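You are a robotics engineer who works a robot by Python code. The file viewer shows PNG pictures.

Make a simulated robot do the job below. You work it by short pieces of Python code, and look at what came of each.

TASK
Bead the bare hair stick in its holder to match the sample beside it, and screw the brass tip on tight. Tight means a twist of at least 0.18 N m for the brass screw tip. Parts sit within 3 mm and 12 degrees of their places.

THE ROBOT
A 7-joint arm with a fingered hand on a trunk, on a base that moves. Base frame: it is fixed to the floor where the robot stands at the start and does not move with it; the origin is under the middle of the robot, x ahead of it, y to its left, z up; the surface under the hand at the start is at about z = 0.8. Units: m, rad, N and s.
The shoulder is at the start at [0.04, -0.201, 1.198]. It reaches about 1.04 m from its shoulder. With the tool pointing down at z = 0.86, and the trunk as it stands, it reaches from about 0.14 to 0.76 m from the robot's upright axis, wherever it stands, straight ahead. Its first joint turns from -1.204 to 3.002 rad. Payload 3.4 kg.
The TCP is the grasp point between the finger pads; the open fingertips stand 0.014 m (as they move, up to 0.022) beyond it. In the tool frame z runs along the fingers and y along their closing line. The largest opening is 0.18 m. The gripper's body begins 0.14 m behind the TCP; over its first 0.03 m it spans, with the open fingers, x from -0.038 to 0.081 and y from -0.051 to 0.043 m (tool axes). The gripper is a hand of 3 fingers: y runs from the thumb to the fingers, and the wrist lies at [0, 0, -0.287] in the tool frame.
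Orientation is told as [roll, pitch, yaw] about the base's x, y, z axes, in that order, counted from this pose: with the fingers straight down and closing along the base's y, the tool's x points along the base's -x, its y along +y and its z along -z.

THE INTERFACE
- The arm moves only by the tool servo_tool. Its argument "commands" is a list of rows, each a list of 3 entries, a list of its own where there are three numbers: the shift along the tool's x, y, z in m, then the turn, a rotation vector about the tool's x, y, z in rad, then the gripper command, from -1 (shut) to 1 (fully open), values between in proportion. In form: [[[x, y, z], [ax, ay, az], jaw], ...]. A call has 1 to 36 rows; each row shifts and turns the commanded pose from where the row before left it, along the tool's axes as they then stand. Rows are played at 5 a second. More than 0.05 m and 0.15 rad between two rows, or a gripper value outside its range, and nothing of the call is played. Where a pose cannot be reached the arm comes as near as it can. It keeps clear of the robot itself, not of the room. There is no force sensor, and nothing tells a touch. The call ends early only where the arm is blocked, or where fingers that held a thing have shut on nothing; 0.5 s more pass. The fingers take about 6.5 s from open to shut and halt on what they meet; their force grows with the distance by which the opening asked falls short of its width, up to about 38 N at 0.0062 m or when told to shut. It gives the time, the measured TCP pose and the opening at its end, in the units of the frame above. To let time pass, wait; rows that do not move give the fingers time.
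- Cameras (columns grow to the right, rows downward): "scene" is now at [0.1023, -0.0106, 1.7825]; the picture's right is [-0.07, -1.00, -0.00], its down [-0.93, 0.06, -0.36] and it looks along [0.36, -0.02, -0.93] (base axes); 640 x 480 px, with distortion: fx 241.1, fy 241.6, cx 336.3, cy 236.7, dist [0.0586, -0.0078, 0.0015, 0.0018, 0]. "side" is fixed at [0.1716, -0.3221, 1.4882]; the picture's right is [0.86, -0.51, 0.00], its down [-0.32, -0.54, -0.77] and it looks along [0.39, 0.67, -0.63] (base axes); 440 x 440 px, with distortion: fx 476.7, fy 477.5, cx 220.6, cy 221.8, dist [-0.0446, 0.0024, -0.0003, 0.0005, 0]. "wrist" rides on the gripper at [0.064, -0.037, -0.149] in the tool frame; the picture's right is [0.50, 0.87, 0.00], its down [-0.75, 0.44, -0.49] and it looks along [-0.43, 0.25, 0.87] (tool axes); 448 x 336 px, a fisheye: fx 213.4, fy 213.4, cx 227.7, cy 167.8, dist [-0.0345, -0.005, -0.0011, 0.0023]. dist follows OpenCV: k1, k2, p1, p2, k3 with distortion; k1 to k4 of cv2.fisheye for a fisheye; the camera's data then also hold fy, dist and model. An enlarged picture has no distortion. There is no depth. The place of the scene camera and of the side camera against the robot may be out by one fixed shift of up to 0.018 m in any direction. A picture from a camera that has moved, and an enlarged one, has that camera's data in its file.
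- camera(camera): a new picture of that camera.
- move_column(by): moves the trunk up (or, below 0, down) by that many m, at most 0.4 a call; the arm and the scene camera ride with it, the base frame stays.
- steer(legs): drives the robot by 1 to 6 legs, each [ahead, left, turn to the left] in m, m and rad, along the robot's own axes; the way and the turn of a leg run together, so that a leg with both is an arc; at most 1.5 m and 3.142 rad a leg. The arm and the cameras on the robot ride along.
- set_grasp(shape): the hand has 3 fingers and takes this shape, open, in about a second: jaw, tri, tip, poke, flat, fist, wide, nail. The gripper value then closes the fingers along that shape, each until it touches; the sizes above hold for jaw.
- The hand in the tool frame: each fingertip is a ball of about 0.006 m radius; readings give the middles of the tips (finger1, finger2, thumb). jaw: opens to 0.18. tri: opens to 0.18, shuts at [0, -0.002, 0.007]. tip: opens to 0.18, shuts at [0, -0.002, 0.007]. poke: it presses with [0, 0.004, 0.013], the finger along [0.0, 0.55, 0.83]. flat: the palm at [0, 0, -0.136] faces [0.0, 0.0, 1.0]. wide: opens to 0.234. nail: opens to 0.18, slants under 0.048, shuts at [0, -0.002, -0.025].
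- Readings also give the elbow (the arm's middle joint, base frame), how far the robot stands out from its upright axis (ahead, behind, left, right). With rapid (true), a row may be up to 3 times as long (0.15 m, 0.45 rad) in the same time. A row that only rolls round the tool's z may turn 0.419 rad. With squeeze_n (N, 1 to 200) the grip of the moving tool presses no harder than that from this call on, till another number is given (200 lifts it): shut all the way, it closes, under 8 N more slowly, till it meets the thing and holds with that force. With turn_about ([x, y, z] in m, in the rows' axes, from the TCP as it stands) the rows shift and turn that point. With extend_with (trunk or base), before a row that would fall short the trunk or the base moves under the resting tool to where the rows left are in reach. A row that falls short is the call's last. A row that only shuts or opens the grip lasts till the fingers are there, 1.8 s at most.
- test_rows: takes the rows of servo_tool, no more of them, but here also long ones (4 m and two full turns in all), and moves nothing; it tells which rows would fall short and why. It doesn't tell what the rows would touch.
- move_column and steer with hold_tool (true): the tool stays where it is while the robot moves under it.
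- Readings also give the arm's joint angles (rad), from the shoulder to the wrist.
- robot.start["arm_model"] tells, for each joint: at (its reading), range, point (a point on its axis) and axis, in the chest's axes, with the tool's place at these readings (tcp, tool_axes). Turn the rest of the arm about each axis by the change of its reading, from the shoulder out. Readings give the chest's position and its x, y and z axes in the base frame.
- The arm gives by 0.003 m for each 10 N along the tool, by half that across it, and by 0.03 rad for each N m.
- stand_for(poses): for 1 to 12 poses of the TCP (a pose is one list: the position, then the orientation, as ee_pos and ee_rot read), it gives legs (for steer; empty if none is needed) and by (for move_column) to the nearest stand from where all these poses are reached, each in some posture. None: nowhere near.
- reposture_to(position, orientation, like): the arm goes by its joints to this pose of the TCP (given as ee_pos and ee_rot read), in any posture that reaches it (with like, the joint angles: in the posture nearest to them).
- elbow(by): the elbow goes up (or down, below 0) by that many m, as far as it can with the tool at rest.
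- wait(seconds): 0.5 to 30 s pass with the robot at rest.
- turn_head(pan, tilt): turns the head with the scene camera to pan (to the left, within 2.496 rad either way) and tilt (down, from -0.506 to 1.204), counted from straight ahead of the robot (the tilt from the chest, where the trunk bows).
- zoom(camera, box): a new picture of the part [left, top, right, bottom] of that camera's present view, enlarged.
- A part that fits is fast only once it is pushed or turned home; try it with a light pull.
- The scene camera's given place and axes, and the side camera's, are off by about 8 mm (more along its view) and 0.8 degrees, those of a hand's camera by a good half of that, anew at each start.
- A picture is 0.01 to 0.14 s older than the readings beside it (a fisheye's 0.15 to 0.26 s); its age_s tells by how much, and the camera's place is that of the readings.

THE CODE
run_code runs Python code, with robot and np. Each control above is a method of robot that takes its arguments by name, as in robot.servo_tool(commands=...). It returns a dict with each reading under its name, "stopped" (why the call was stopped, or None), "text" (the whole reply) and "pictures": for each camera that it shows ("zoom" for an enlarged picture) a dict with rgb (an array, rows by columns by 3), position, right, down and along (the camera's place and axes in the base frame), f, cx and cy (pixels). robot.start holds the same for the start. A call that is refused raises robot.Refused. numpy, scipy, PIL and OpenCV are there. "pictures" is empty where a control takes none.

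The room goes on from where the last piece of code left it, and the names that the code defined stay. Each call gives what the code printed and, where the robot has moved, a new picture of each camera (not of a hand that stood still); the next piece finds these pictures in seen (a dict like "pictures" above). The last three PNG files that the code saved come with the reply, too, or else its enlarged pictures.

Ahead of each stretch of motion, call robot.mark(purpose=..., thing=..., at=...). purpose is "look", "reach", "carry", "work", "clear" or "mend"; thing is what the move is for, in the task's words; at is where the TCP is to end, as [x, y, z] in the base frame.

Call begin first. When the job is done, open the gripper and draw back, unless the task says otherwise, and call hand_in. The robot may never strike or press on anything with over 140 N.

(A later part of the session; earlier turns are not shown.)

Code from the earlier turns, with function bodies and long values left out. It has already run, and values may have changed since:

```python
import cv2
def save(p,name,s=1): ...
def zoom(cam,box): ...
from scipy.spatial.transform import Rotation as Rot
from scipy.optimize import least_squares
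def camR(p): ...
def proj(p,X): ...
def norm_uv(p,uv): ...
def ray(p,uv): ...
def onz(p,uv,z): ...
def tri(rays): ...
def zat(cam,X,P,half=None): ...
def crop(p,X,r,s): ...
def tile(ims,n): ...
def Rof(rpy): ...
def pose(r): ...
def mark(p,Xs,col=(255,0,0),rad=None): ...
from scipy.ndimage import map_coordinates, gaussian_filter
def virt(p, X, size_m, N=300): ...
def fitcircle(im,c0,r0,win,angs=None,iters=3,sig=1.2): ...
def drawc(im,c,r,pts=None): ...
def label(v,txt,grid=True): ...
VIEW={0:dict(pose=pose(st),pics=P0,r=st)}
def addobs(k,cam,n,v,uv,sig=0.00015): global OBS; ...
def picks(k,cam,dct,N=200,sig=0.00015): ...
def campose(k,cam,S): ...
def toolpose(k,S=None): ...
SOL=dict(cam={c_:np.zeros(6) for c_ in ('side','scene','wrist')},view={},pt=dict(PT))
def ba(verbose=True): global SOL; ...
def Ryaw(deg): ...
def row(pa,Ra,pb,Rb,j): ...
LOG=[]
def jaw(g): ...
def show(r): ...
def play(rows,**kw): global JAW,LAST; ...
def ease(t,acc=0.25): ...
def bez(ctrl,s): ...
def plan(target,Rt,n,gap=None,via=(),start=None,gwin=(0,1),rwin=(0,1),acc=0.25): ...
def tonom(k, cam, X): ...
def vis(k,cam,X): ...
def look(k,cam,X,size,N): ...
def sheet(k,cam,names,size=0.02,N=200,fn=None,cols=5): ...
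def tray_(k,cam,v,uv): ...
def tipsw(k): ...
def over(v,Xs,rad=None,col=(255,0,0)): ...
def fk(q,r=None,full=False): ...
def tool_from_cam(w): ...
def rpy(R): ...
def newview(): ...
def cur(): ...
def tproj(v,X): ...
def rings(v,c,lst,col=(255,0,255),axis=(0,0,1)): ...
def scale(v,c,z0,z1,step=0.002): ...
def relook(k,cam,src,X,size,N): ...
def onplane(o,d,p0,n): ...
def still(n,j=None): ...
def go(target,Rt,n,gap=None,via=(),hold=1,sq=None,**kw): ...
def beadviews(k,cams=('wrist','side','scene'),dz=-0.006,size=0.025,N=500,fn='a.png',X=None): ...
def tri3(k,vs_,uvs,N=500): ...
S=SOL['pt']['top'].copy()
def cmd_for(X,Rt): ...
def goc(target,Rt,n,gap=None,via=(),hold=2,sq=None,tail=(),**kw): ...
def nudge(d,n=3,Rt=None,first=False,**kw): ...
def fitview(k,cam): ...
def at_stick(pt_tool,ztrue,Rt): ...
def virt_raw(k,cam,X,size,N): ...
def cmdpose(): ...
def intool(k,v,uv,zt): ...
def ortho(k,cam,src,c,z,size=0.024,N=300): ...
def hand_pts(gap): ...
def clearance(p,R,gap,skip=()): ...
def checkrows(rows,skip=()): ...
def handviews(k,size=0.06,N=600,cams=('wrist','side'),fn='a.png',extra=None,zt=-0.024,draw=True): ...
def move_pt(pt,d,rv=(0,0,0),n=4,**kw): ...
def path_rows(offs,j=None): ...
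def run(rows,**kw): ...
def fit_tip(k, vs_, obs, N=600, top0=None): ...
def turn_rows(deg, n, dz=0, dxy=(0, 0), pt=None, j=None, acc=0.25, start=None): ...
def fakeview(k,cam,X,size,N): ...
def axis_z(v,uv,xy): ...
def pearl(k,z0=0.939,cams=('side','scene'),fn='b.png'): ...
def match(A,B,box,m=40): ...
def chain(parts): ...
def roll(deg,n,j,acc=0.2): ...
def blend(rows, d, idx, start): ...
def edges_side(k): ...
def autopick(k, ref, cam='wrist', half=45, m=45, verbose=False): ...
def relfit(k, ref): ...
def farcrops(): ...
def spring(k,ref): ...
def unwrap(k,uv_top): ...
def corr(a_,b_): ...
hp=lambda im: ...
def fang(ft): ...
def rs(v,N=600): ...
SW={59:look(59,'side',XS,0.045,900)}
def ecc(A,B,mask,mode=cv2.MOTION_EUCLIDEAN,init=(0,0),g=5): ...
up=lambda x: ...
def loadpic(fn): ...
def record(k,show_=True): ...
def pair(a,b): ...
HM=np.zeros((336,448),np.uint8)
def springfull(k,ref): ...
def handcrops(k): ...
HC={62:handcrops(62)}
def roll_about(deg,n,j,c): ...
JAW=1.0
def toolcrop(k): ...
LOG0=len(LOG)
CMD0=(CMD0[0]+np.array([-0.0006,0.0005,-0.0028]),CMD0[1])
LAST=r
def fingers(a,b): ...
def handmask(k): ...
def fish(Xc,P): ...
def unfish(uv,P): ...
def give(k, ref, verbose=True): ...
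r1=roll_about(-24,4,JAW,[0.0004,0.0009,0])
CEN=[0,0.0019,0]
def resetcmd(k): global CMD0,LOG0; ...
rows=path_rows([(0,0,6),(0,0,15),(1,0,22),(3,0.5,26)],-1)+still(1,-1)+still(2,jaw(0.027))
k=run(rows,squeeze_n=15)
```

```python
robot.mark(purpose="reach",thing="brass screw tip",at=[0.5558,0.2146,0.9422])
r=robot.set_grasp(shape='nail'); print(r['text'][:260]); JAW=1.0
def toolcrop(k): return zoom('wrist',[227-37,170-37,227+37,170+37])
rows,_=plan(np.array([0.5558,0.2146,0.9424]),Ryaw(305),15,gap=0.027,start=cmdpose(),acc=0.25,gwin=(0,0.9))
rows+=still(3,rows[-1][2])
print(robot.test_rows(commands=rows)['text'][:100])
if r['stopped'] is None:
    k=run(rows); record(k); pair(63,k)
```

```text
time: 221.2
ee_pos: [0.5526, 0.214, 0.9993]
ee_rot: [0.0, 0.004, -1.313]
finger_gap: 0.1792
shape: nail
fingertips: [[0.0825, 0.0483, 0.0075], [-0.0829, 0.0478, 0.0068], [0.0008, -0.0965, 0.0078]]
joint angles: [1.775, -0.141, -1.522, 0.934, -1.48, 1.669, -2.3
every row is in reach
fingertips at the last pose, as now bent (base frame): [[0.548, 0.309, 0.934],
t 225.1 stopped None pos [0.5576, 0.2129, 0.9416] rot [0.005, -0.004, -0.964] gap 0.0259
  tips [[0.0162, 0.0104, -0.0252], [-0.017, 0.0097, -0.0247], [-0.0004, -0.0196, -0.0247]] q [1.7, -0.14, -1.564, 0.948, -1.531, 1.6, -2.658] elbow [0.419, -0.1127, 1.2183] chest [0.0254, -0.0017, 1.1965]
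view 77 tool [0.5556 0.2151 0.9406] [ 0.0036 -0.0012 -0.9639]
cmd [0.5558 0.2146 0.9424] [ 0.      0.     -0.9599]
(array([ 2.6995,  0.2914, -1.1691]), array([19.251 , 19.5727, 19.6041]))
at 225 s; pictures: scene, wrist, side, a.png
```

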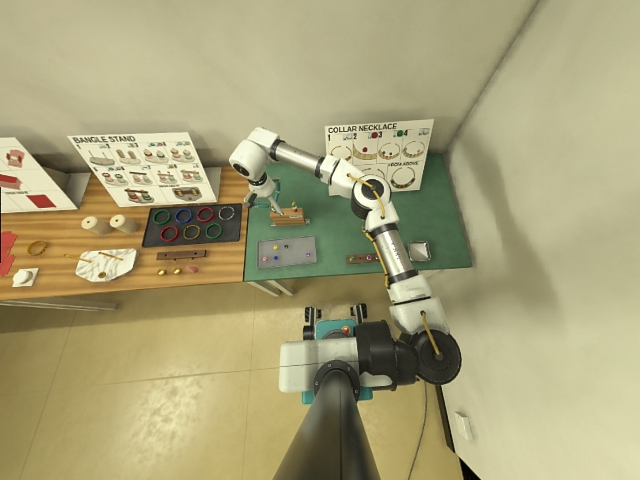

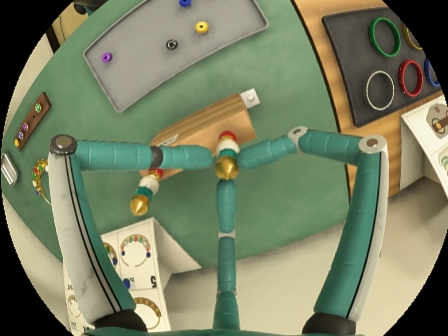

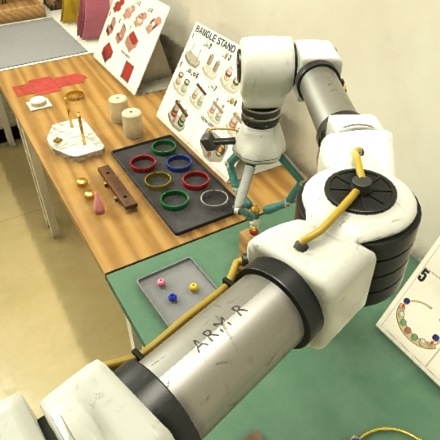

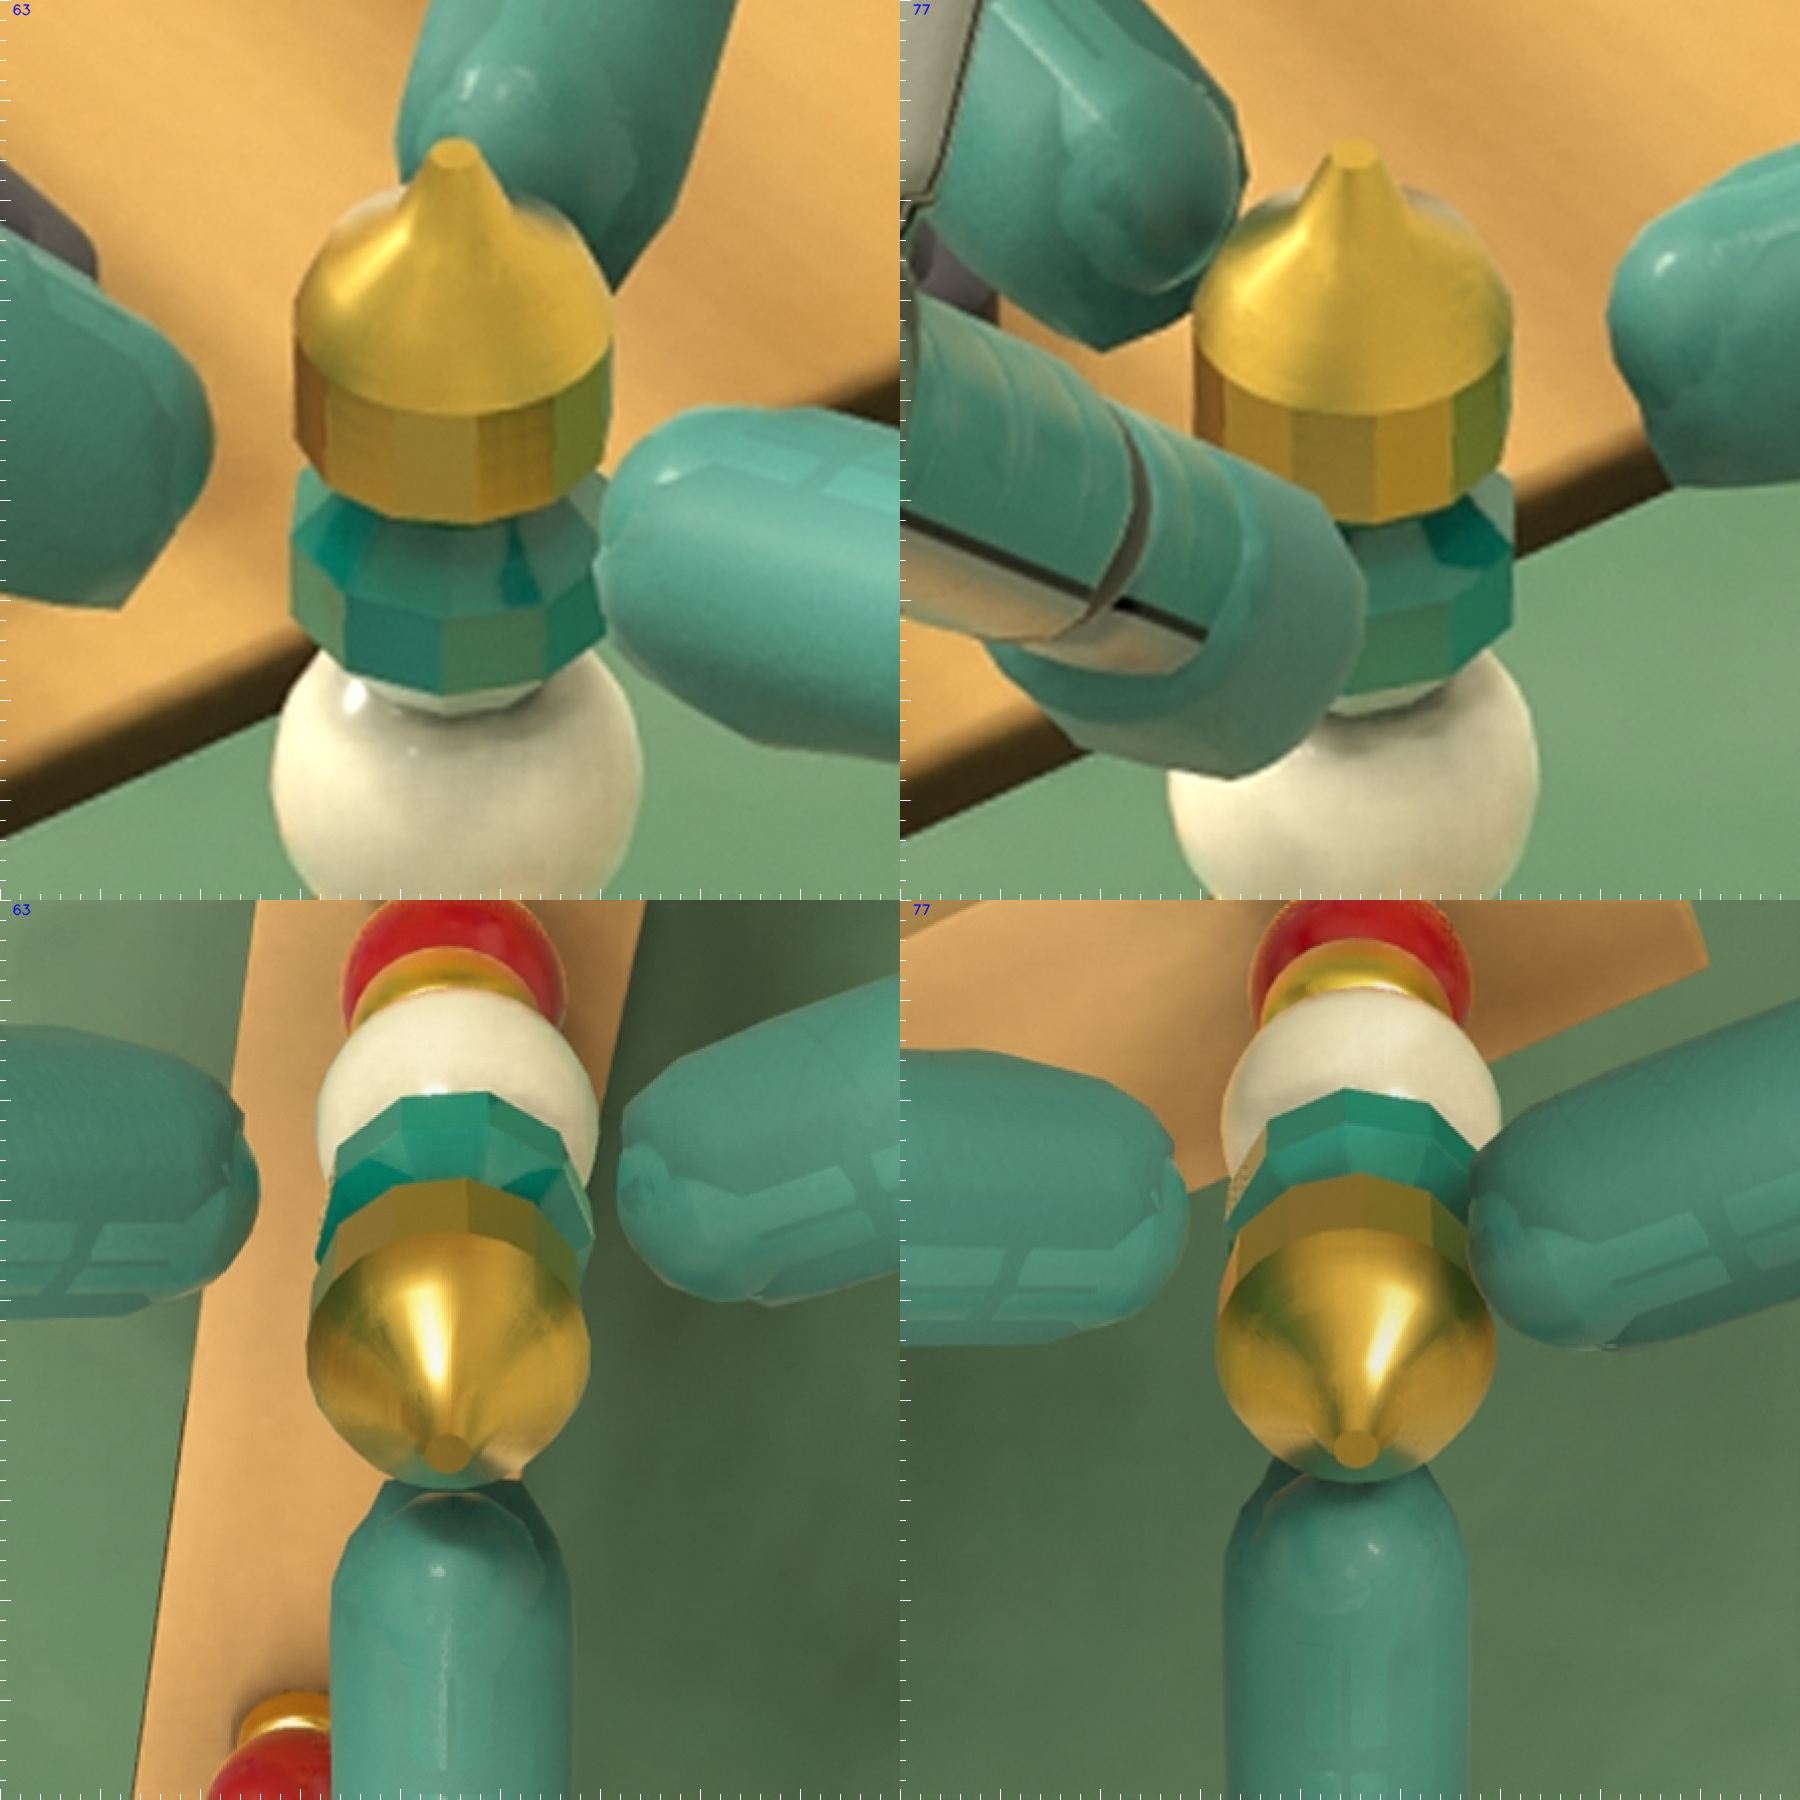

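```python
def twist(degs,c,j=-1):
    c=np.array(c,float); rows=[]
    for d in degs:
        w=[0,0,float(np.radians(d))]; rows.append([list(map(float,c-Rot.from_rotvec(w).as_matrix()@c)),w,j])
    return rows
robot.mark(purpose="work",thing="brass screw tip",at=[0.555,0.216,0.940])
rows=still(1,-1)+[[[0,-0.0004,0.0013],[0,0,0],-1]]+still(1,-1)+twist([17,22,16],[0,0.003,0])+still(3,-1)
k=run(rows,squeeze_n=24,rapid=True); record(k); pair(k-1,k)
HB={'side':[[212,95,292,175]],'scene':[[222,160,302,220]]}; HC[k]=handcrops(k)
```

```text
t 229.3 stopped None pos [0.5556, 0.223, 0.9404] rot [0.003, -0.003, -1.916] gap 0.0022
  tips [[0.0005, 0.0097, -0.0282], [-0.007, -0.0103, -0.0329], [0.0004, -0.0004, -0.0298]] q [1.702, -0.154, -1.573, 0.934, -1.518, 1.597, -1.707] elbow [0.4154, -0.1108, 1.2167] chest [0.0244, 0.0034, 1.1966]
view 78 tool [0.5541 0.2221 0.9398] [ 0.0025 -0.002  -1.9143]
cmd [0.5551 0.2171 0.9411] [ 0.      0.     -1.9199]
(array([  57.0492, -274.2005,   45.    ]), array([ 9.7129, 12.4535,  0.5657]))
at 229 s; pictures: scene, wrist, side, a.png
```

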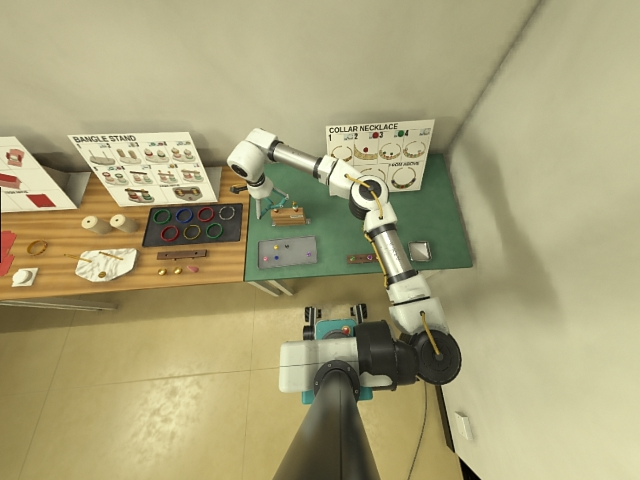

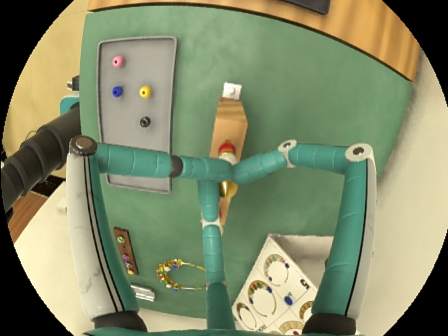

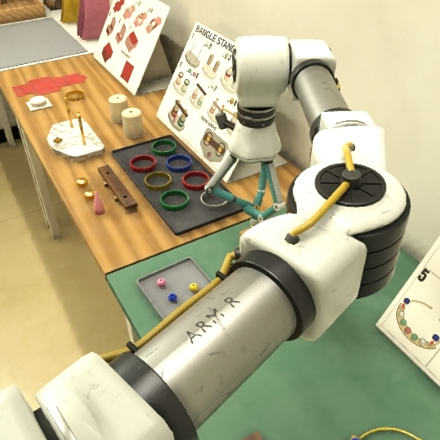

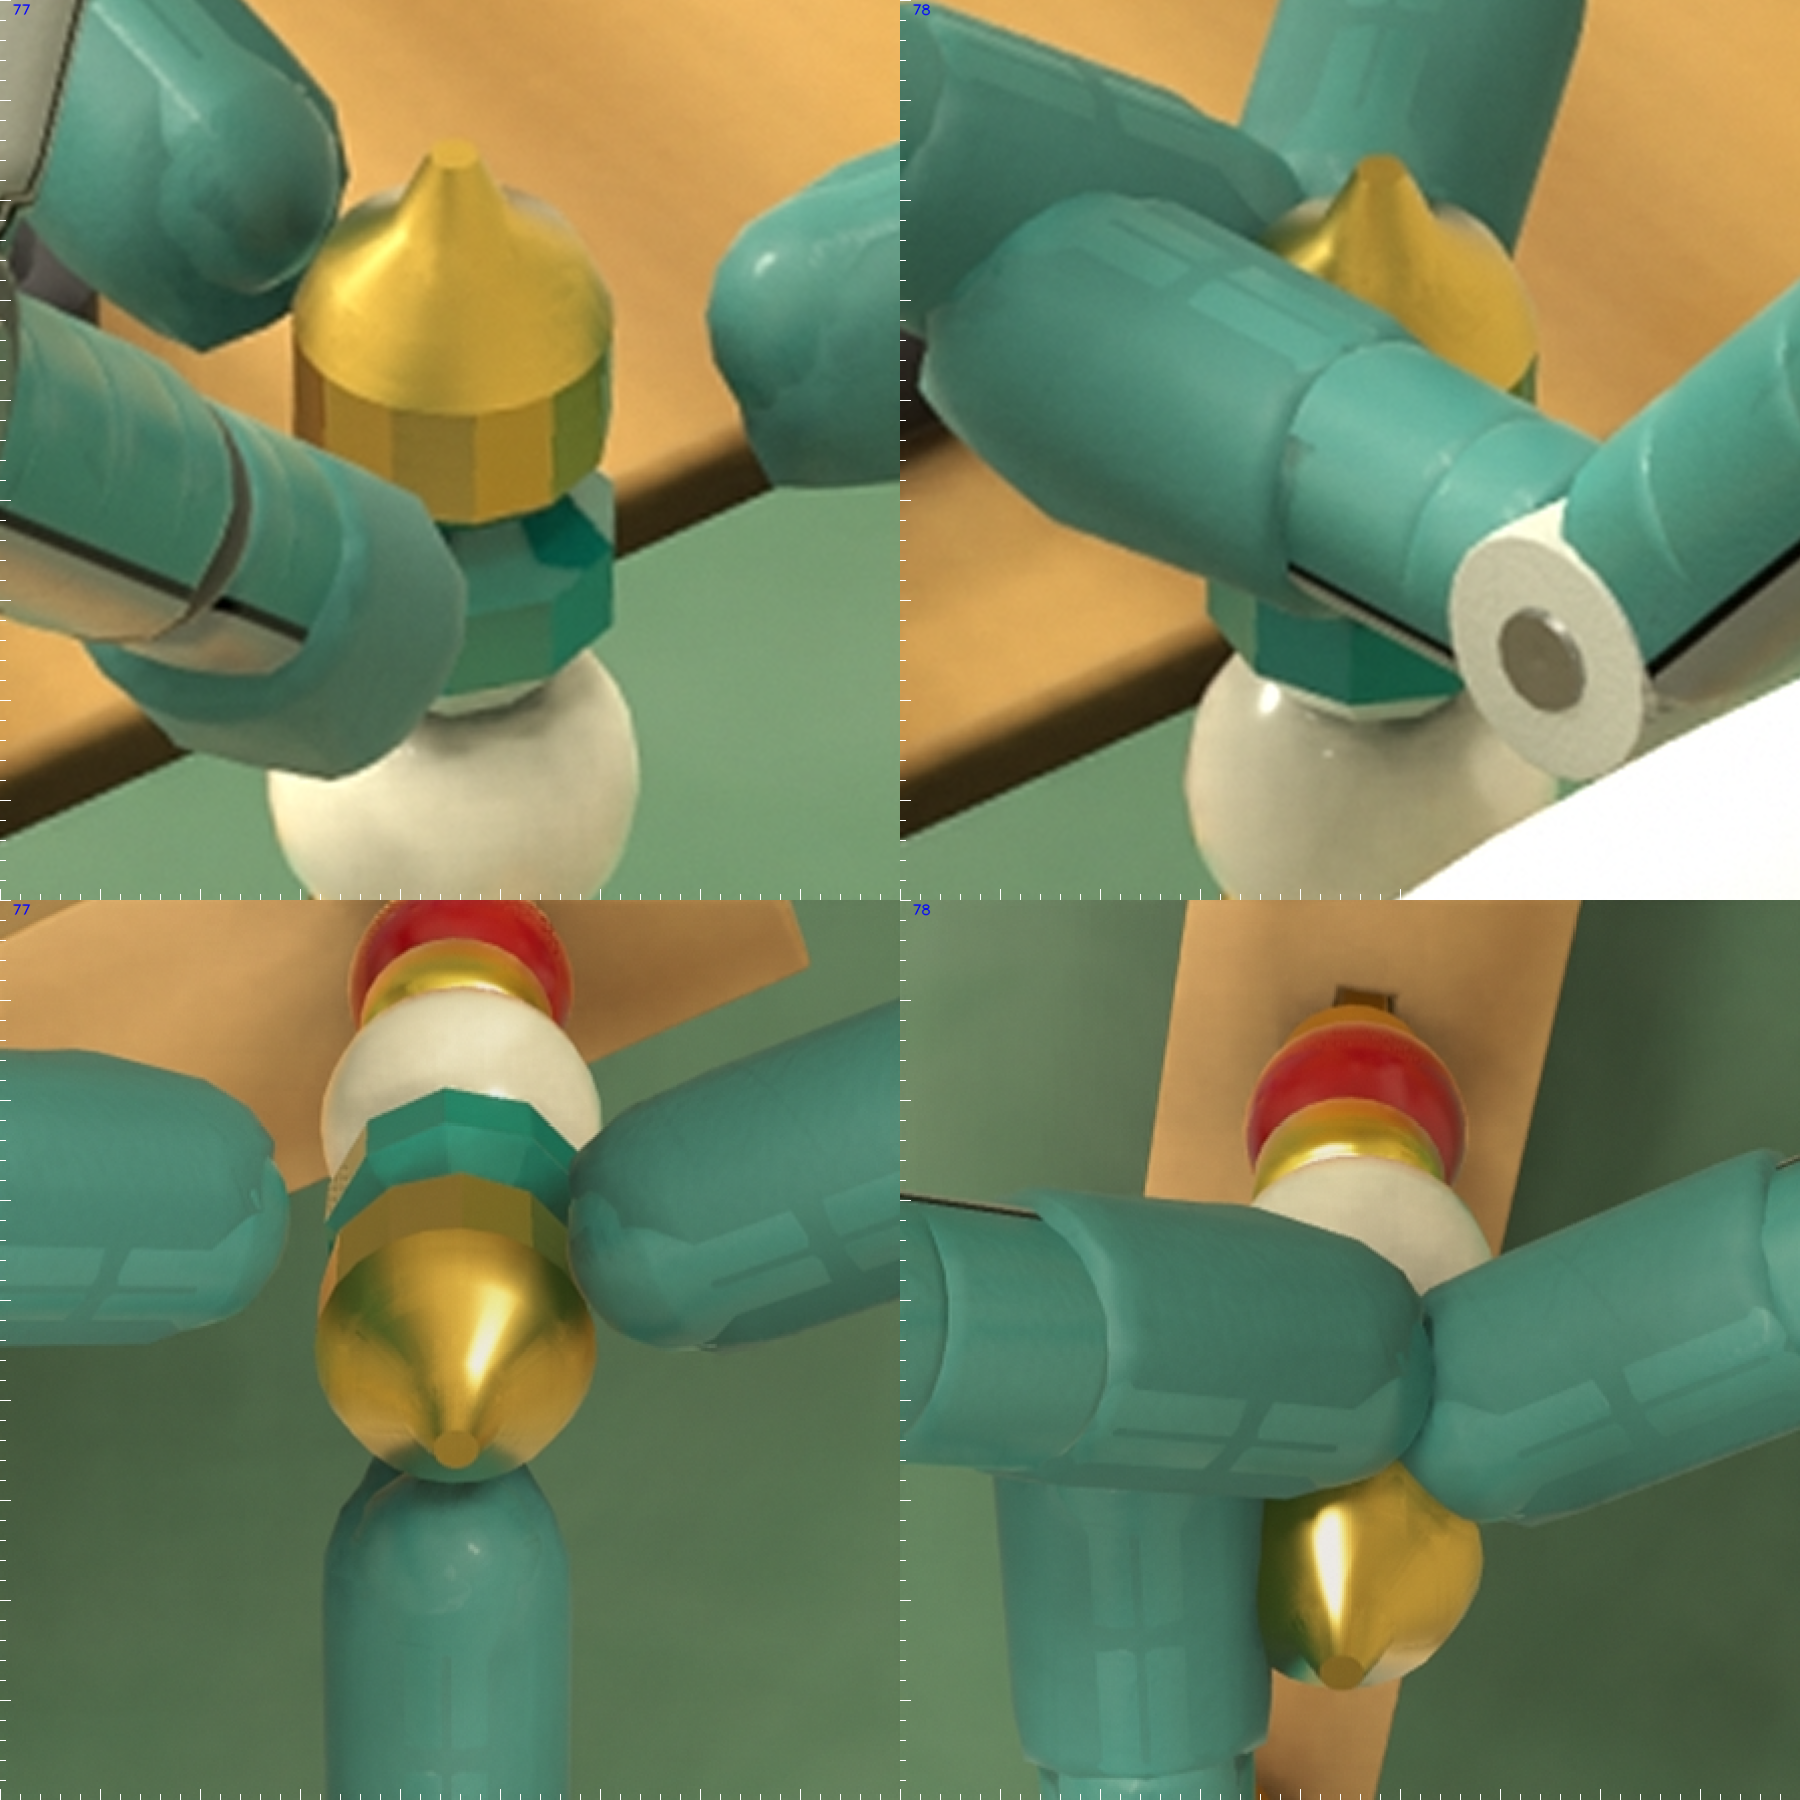

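```python
robot.mark(purpose="clear",thing="brass screw tip",at=[0.555,0.217,0.940])
k=run(still(3,jaw(0.030))); record(k); give(k-1,k); pair(77,k)
```

```text
t 230.8 stopped None pos [0.5553, 0.2145, 0.9398] rot [0.0, 0.003, -1.92] gap 0.0295
  tips [[0.0195, 0.0112, -0.0241], [-0.0194, 0.0105, -0.0248], [-0.0001, -0.0208, -0.0247]] q [1.702, -0.143, -1.573, 0.944, -1.52, 1.595, -1.703] elbow [0.4175, -0.1124, 1.218] chest [0.0256, -0.0009, 1.1955]
view 79 tool [0.5546 0.2169 0.94  ] [-0.0003  0.0037 -1.9207]
cmd [0.5551 0.2171 0.9411] [ 0.      0.     -1.9199]
(array([-0.1287,  1.5761, -0.2755]), array([22.4876, 22.0592, 20.8002]))
78 vs 79 turned 0.0 n 108 shift mm [-0.88  7.01 -1.44] turn mrad [-5.37  1.41  5.53] sd 0.17 twist Nm 0.184
at 231 s; pictures: scene, wrist, side, a.png
```

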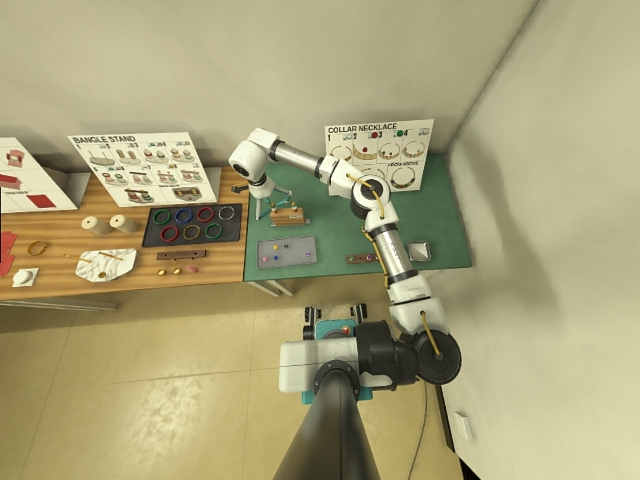

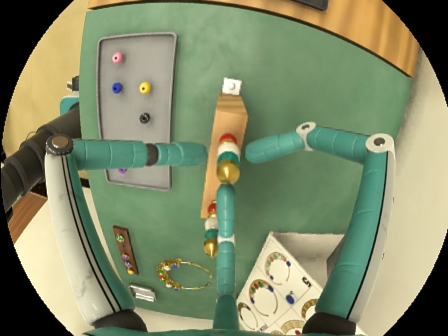

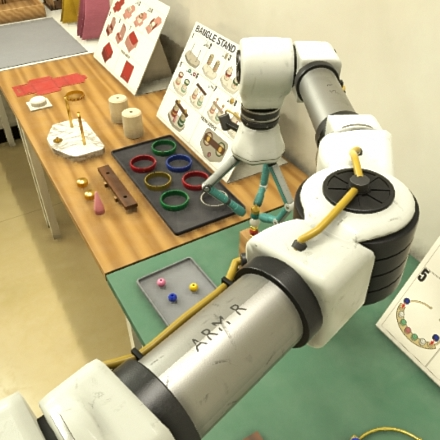

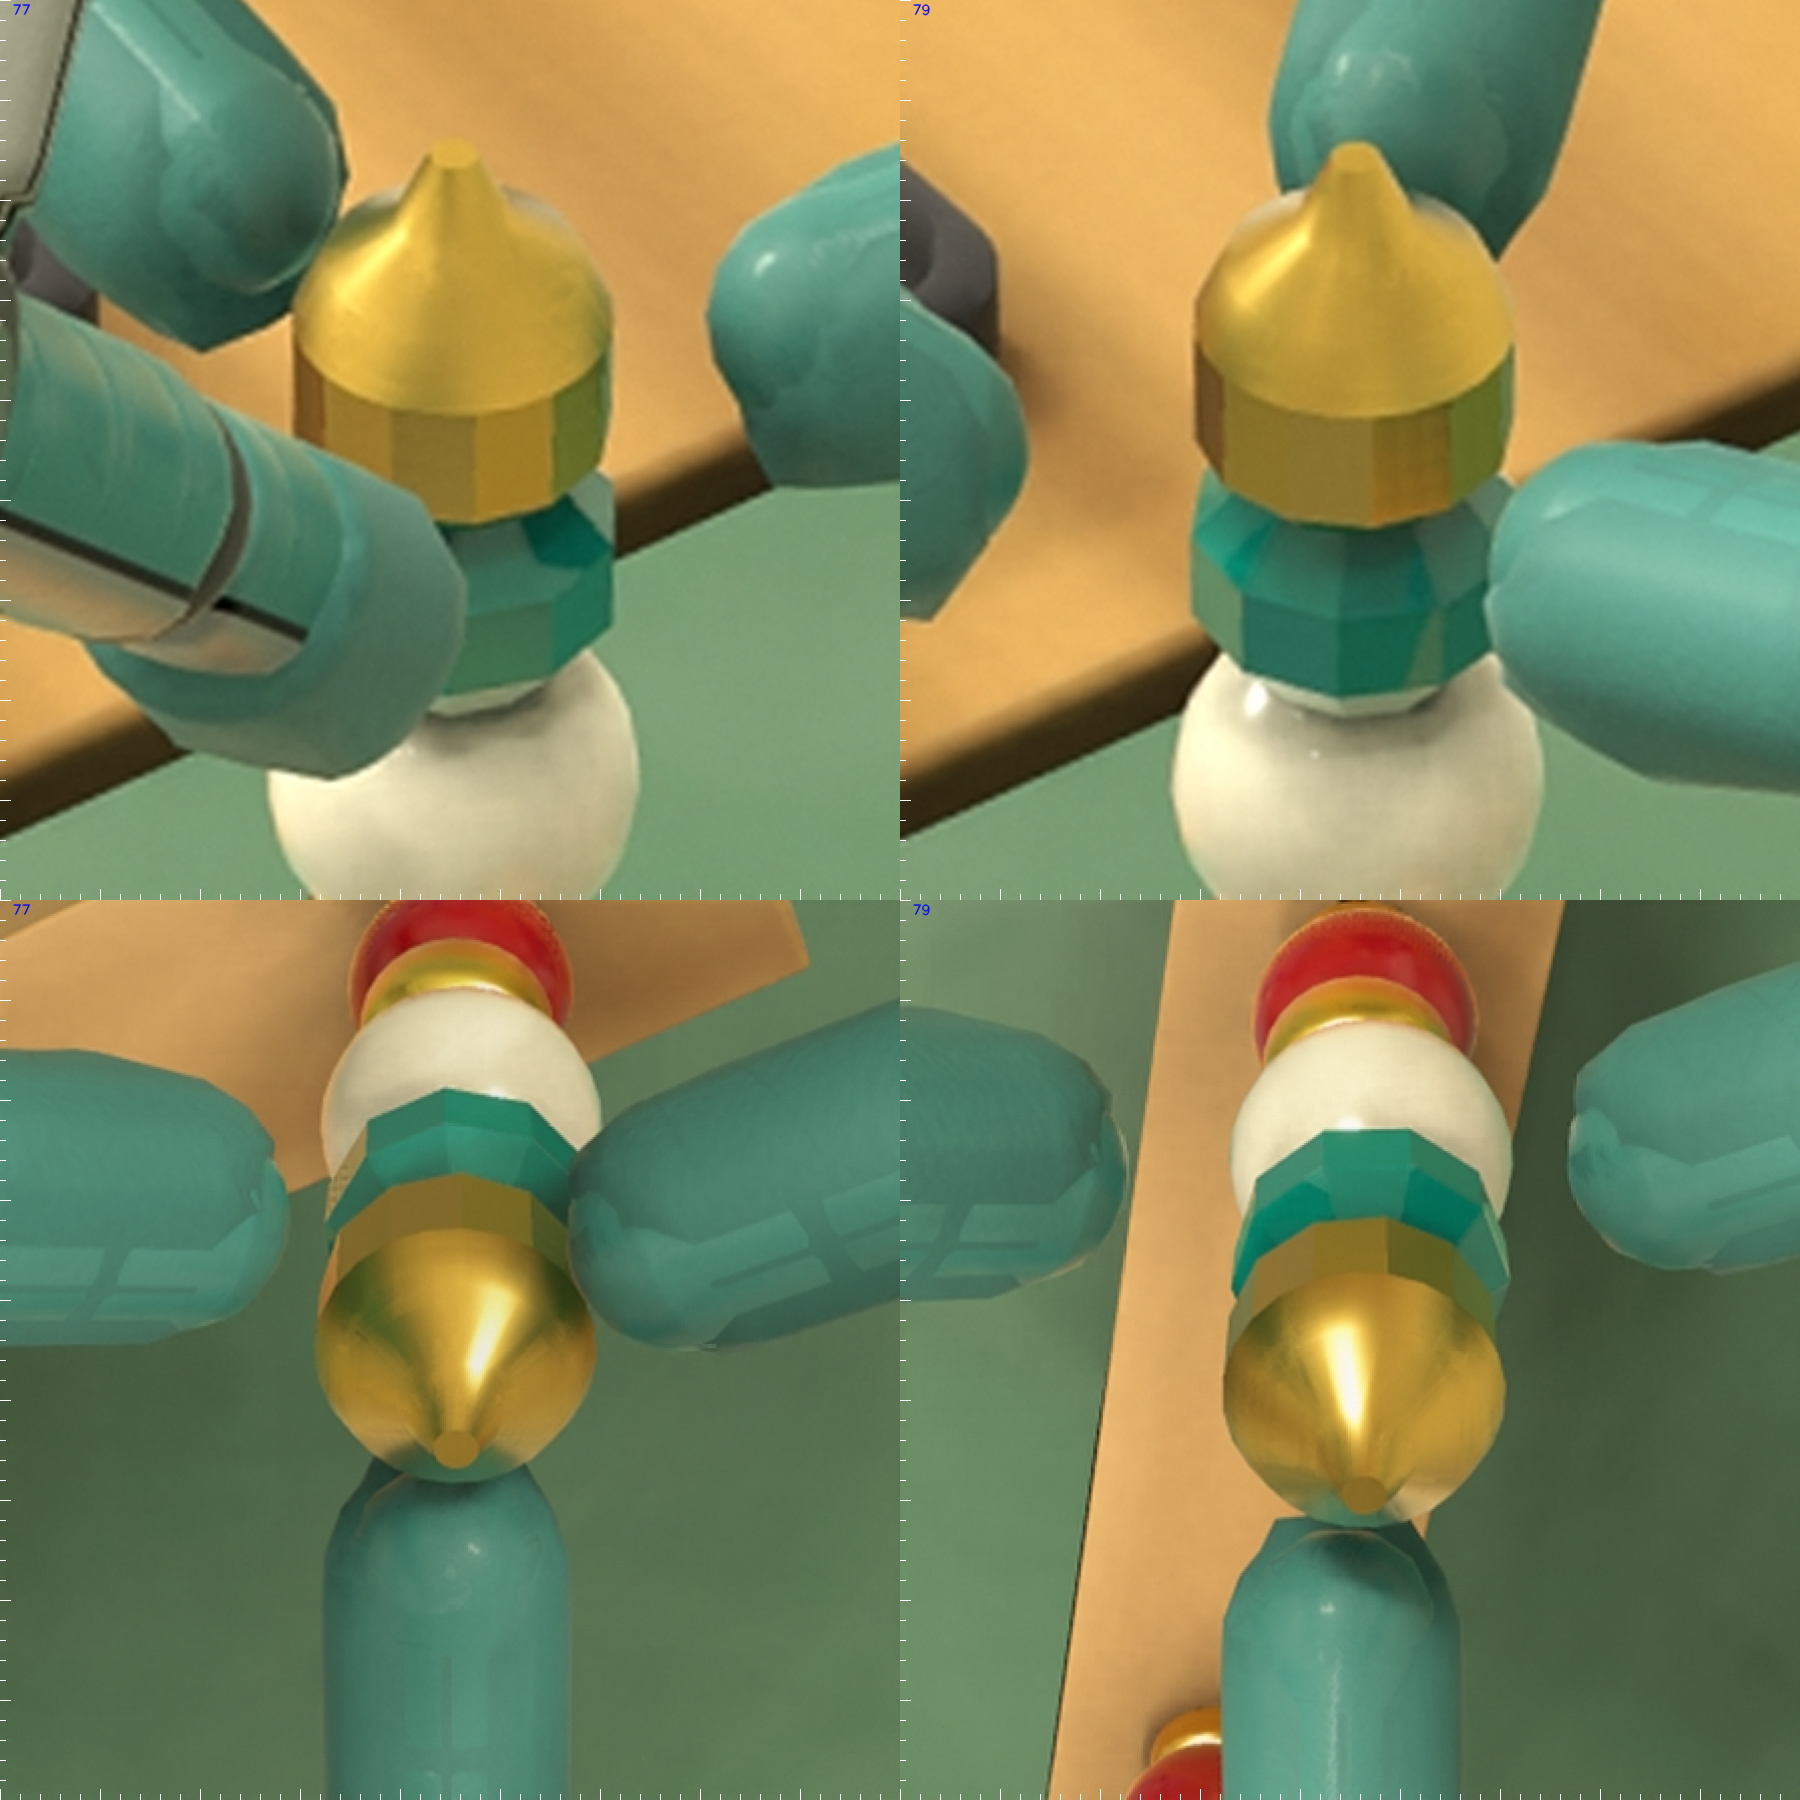

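```python
from scipy.ndimage import map_coordinates
cam_=SW[63]; ax_r,ax_d,ax_a=[np.array(cam_[n]) for n in ('right','down','along')]; ax_n=-np.r_[ax_a[:2],0]/np.linalg.norm(ax_a[:2]); Dd=cam_['f']/20.0
print('elev',np.degrees(np.arcsin(-ax_a[2])),Dd)
MB=np.array([ax_r,ax_n,[0,0,1.]])@np.array([ax_r,ax_d,ax_a]).T   # (right, near, up) -> camera
def P3(X,x):
    X=np.atleast_2d(X); Y=X+np.c_[x[2]*X[:,2],x[3]*X[:,2],-x[2]*X[:,0]-x[3]*X[:,1]]
    C=Y@MB+[x[0],x[1],Dd]; return 449.5+cam_['f']*C[:,:2]/C[:,2:]
def vtx(R_,a,z): return np.array([R_*np.sin(np.radians(a)),R_*np.cos(np.radians(a)),z])
TT=np.linspace(0.18,0.82,9)
def model(x,sh):
    # x: dx,dy,tilt r,tilt n,teal phase,tip phase,tip dz ; sh: shape
    Rt,zt,zb,Rb,Rb2,b0,b1,zs,rs_,zp,rp,zl,rl=sh; pts=[];tan=[];grp=[]
    def seg(a,b,g):
        u=P3(np.array([a+(b-a)*t for t in TT]),x); pts.append(u); d=u[-1]-u[0]; tan.append(np.tile(d/np.linalg.norm(d),(len(u),1))); grp.extend([g]*len(u))
    for i in range(-2,2):
        a=x[4]+36*i
        seg(vtx(Rt,a,zt),vtx(Rt,a+36,zt),0); seg(vtx(Rt,a,zb),vtx(Rt,a+36,zb),1)
        if i in(-1,0): seg(vtx(rl,a,zl),vtx(rl,a+36,zl),8)
    for i in range(-2,3): seg(vtx(Rt,x[4]+36*i,zt),vtx(Rt,x[4]+36*i,zb),2)
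    for i in range(-1,2):
        a=x[5]+30*i
        seg(vtx(Rb,a,b0+x[6]),vtx(Rb,a+30,b0+x[6]),3); seg(vtx(Rb2,a,b1+x[6]),vtx(Rb2,a+30,b1+x[6]),4)
    for i in range(-2,4): seg(vtx(Rb,x[5]+30*i,b0+x[6]),vtx(Rb,x[5]+30*i,b1+x[6]-0.7),5)
    a=np.arange(0,360,15.); u=P3(np.array([vtx(rs_,t,zs+x[6]) for t in a]),x); v=P3(np.array([vtx(rs_,t+1,zs+x[6]) for t in a]),x)-u
    pts.append(u); tan.append(v/np.linalg.norm(v,axis=1)[:,None]); grp.extend([6]*len(u))
    a=np.radians(np.r_[-34:35:2,146:215:2]); pts.append(P3([0,0,zp],x)+rp*20*np.c_[np.cos(a),np.sin(a)]); tan.append(np.c_[-np.sin(a),np.cos(a)]); grp.extend([7]*len(a))
    T=np.vstack(tan); return np.vstack(pts),np.c_[-T[:,1],T[:,0]],np.array(grp)
def findedges(im,u,n,w):
    s=np.arange(-w-5,w+5.01,0.5); t=np.c_[n[:,1],-n[:,0]]; pr=0
    for o in (-3,0,3):
        Q=u[:,None]+n[:,None]*s[None,:,None]+t[:,None]*o
        pr=pr+np.stack([map_coordinates(im[...,c],[Q[...,1],Q[...,0]],order=1) for c in range(3)],-1)/3
    g=np.gradient(pr,axis=1); m=np.linalg.norm(g,axis=2); i=m[:,10:-10].argmax(1)+10; off=[];amp=[]
    for j,ii in enumerate(i):
        e=g[j,ii]/(m[j,ii]+1e-9); y=np.maximum(g[j,ii-10:ii+11]@e-0.3*m[j,ii],0); off.append((y*s[ii-10:ii+11]).sum()/(y.sum()+1e-9)); amp.append(m[j,ii]*(10<ii<len(s)-11))
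    return u+n*np.array(off)[:,None],np.array(amp)
# view: spire top x,y ; teal phase ; tip phase
INIT={60:(447,158,-7,-20.5),63:(455,154,-4.4,-21.3),66:(452,157,-9.5,-16),67:(453,158,-9.5,-16),71:(448,162,-4,-10),74:(441,157,-3.4,-8.9),77:(455,154,-1.6,-22.3),79:(454,156,-5.7,-24),
      72:(447,156,-10.2,-15.7),59:(439,155,-8.8,-22.5),55:(465,161,-5.4,-8.5),57:(452,161,-4,-5.4),56:(456,167,-4,-7.5),62:(446,121,-10.8,-1),54:(445,135,-4,-23.5),46:(452,158,-4,-28),50:(435,146,-4,-28)}
sh=np.array([8.5,-4.3,-9.2,7.9,8.2,1.5,8.6,18.6,1.25,-21.5,9.25,-11.5,7.0])
XV={kk:np.array([(v[0]-449.5)/20,(v[1]-156)/20,0,0,v[2],v[3],0.]) for kk,v in INIT.items()}
IM={kk:gaussian_filter(SW[kk]['rgb'].astype(np.float32),(1,1,0)) for kk in INIT}
def draw(kk,E=None):
    im=SW[kk]['rgb'].copy(); u,n,g=model(XV[kk],sh)
    for q in u: cv2.circle(im,(int(q[0]*16),int(q[1]*16)),20,(255,0,0),-1,cv2.LINE_AA,4)
    return im
save(tile([draw(63),draw(79)],2),'a.png')
```

```text
elev 37.987221254173434 851.5646634925188
at 231 s; pictures: a.png
```

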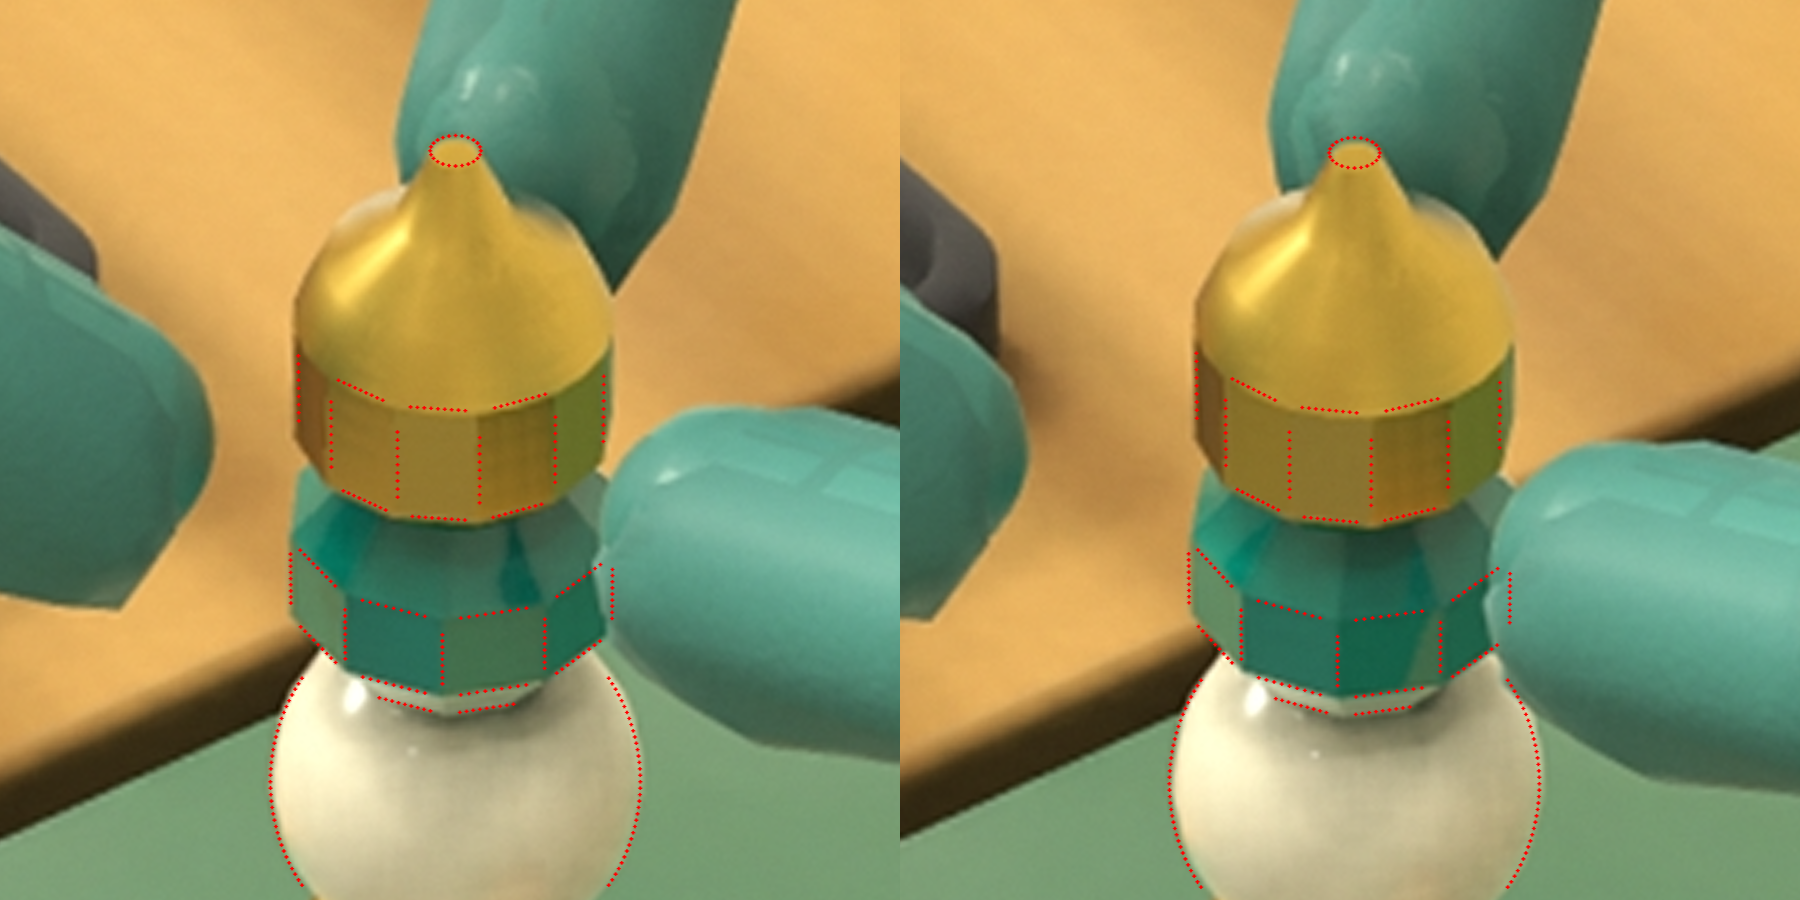

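```python
def fitone(kk,ws=(8,5,4),tilt=None):
    x=XV[kk].copy()
    for w in ws:
        u,n,g=model(x,sh); E,amp=findedges(IM[kk],u,n,w); wt=np.clip(amp/1.5,0,1)*(amp>0.3)
        def res(x):
            u,n,_=model(x,sh); return np.r_[((E-u)*n).sum(1)*wt/0.6,x[2]/0.03,x[3]/0.02 if tilt is None else (x[3]-tilt(x))/0.0003]
        s=least_squares(res,x,loss='soft_l1' if w>6 else 'cauchy',x_scale=[0.05,0.05,0.003,0.003,0.3,0.3,0.05]); x=s.x
    XV[kk]=x; ED[kk]=(E,wt*(abs(s.fun[:len(wt)])<3)); return np.sqrt(np.diag(np.linalg.inv(s.jac.T@s.jac)))
ED={}
free=(60,63,66,67,71,74,77,79)
for it in range(3):
    for kk in free: fitone(kk,(8,5,4) if it==0 else (4,))
    def resj(p):
        s_=p[:13]; out=[(s_-sh)/1.0]
        for i,kk in enumerate(free):
            x=p[13+7*i:20+7*i]; u,n,_=model(x,s_); out.append(((ED[kk][0]-u)*n).sum(1)*ED[kk][1]/0.6); out.append([x[3]/0.01,x[6]/0.5])
        return np.concatenate(out)
    s=least_squares(resj,np.r_[sh,np.concatenate([XV[kk] for kk in free])],loss='soft_l1',x_scale='jac',max_nfev=4); sh=s.x[:13]
    for i,kk in enumerate(free): XV[kk]=s.x[13+7*i:20+7*i]
print(sh.round(2))
for kk in sorted(INIT):
    sd=fitone(kk); x=XV[kk]
    print(kk,'free' if kk in free else '    ','dx,dy',x[:2].round(2),'tilt',(x[2:4]*1000).round(1),'teal',x[4].round(1),'tip',x[5].round(1),'rel',(x[5]-x[4]).round(1),'dz',x[6].round(3),'+-',sd[6].round(3),'sd tilt',(sd[3]*1000).round(1),int((ED[kk][1]>0).sum()))
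```

```text
[  8.53  -3.95  -8.9    8.     8.12   1.59   8.48  18.65   1.22 -20.9    9.27 -12.77   5.17]
46      dx,dy [0.07 0.54] tilt [4.8 3.2] teal -4.5 tip -27.7 rel -23.2 dz 0.379 +- 0.034 sd tilt 1.8 224
50      dx,dy [-0.8 -0.2] tilt [-0.6  1.4] teal -2.3 tip -26.8 rel -24.6 dz 0.228 +- 0.031 sd tilt 1.7 215
54      dx,dy [-0.21 -0.77] tilt [  1.  -10.7] teal -5.3 tip -24.1 rel -18.8 dz 0.021 +- 0.028 sd tilt 1.6 251
55      dx,dy [0.59 0.41] tilt [10.2  8.1] teal -5.9 tip -8.6 rel -2.7 dz 0.074 +- 0.034 sd tilt 1.7 243
56      dx,dy [0.21 0.58] tilt [6.4 7.3] teal -0.6 tip -7.1 rel -6.5 dz -0.074 +- 0.034 sd tilt 1.8 214
57      dx,dy [0.15 0.44] tilt [-4.1 -0.9] teal -5.7 tip -6.9 rel -1.2 dz -0.053 +- 0.027 sd tilt 1.5 252
59      dx,dy [-0.35  0.2 ] tilt [-10.7  -1.8] teal -9.1 tip -23.0 rel -13.9 dz 0.046 +- 0.024 sd tilt 1.3 255
60 free dx,dy [-0.11  0.27] tilt [-5.2 -0. ] teal -7.3 tip -21.1 rel -13.8 dz -0.003 +- 0.02 sd tilt 1.3 270
62      dx,dy [-0.03 -1.44] tilt [ -7.7 -12.7] teal -11.7 tip -1.4 rel 10.3 dz -0.034 +- 0.022 sd tilt 1.3 268
63 free dx,dy [0.27 0.08] tilt [-4.9  0.1] teal -4.6 tip -21.9 rel -17.2 dz -0.006 +- 0.02 sd tilt 1.2 288
66 free dx,dy [0.12 0.28] tilt [-5.5  1.5] teal -10.3 tip -17.0 rel -6.7 dz 0.033 +- 0.018 sd tilt 1.3 286
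67 free dx,dy [0.18 0.39] tilt [-6.  -2.9] teal -10.5 tip -17.4 rel -6.9 dz -0.0 +- 0.023 sd tilt 1.5 244
71 free dx,dy [-0.1   0.59] tilt [-3.7  1.9] teal -4.4 tip -9.6 rel -5.2 dz 0.05 +- 0.025 sd tilt 1.5 239
72      dx,dy [0.02 0.23] tilt [-7.6 -2.5] teal -11.1 tip -15.2 rel -4.1 dz -0.015 +- 0.023 sd tilt 1.5 242
74 free dx,dy [-0.35  0.33] tilt [-3.2  0. ] teal -5.1 tip -11.0 rel -5.9 dz 0.015 +- 0.019 sd tilt 1.2 310
77 free dx,dy [0.15 0.07] tilt [-2.1 -0.1] teal -1.1 tip -22.1 rel -20.9 dz -0.022 +- 0.028 sd tilt 1.7 252
79 free dx,dy [0.34 0.2 ] tilt [-4.  -1.2] teal -6.4 tip -24.7 rel -18.3 dz -0.075 +- 0.022 sd tilt 1.3 294
at 231 s; pictures: none, as the robot has not moved
```

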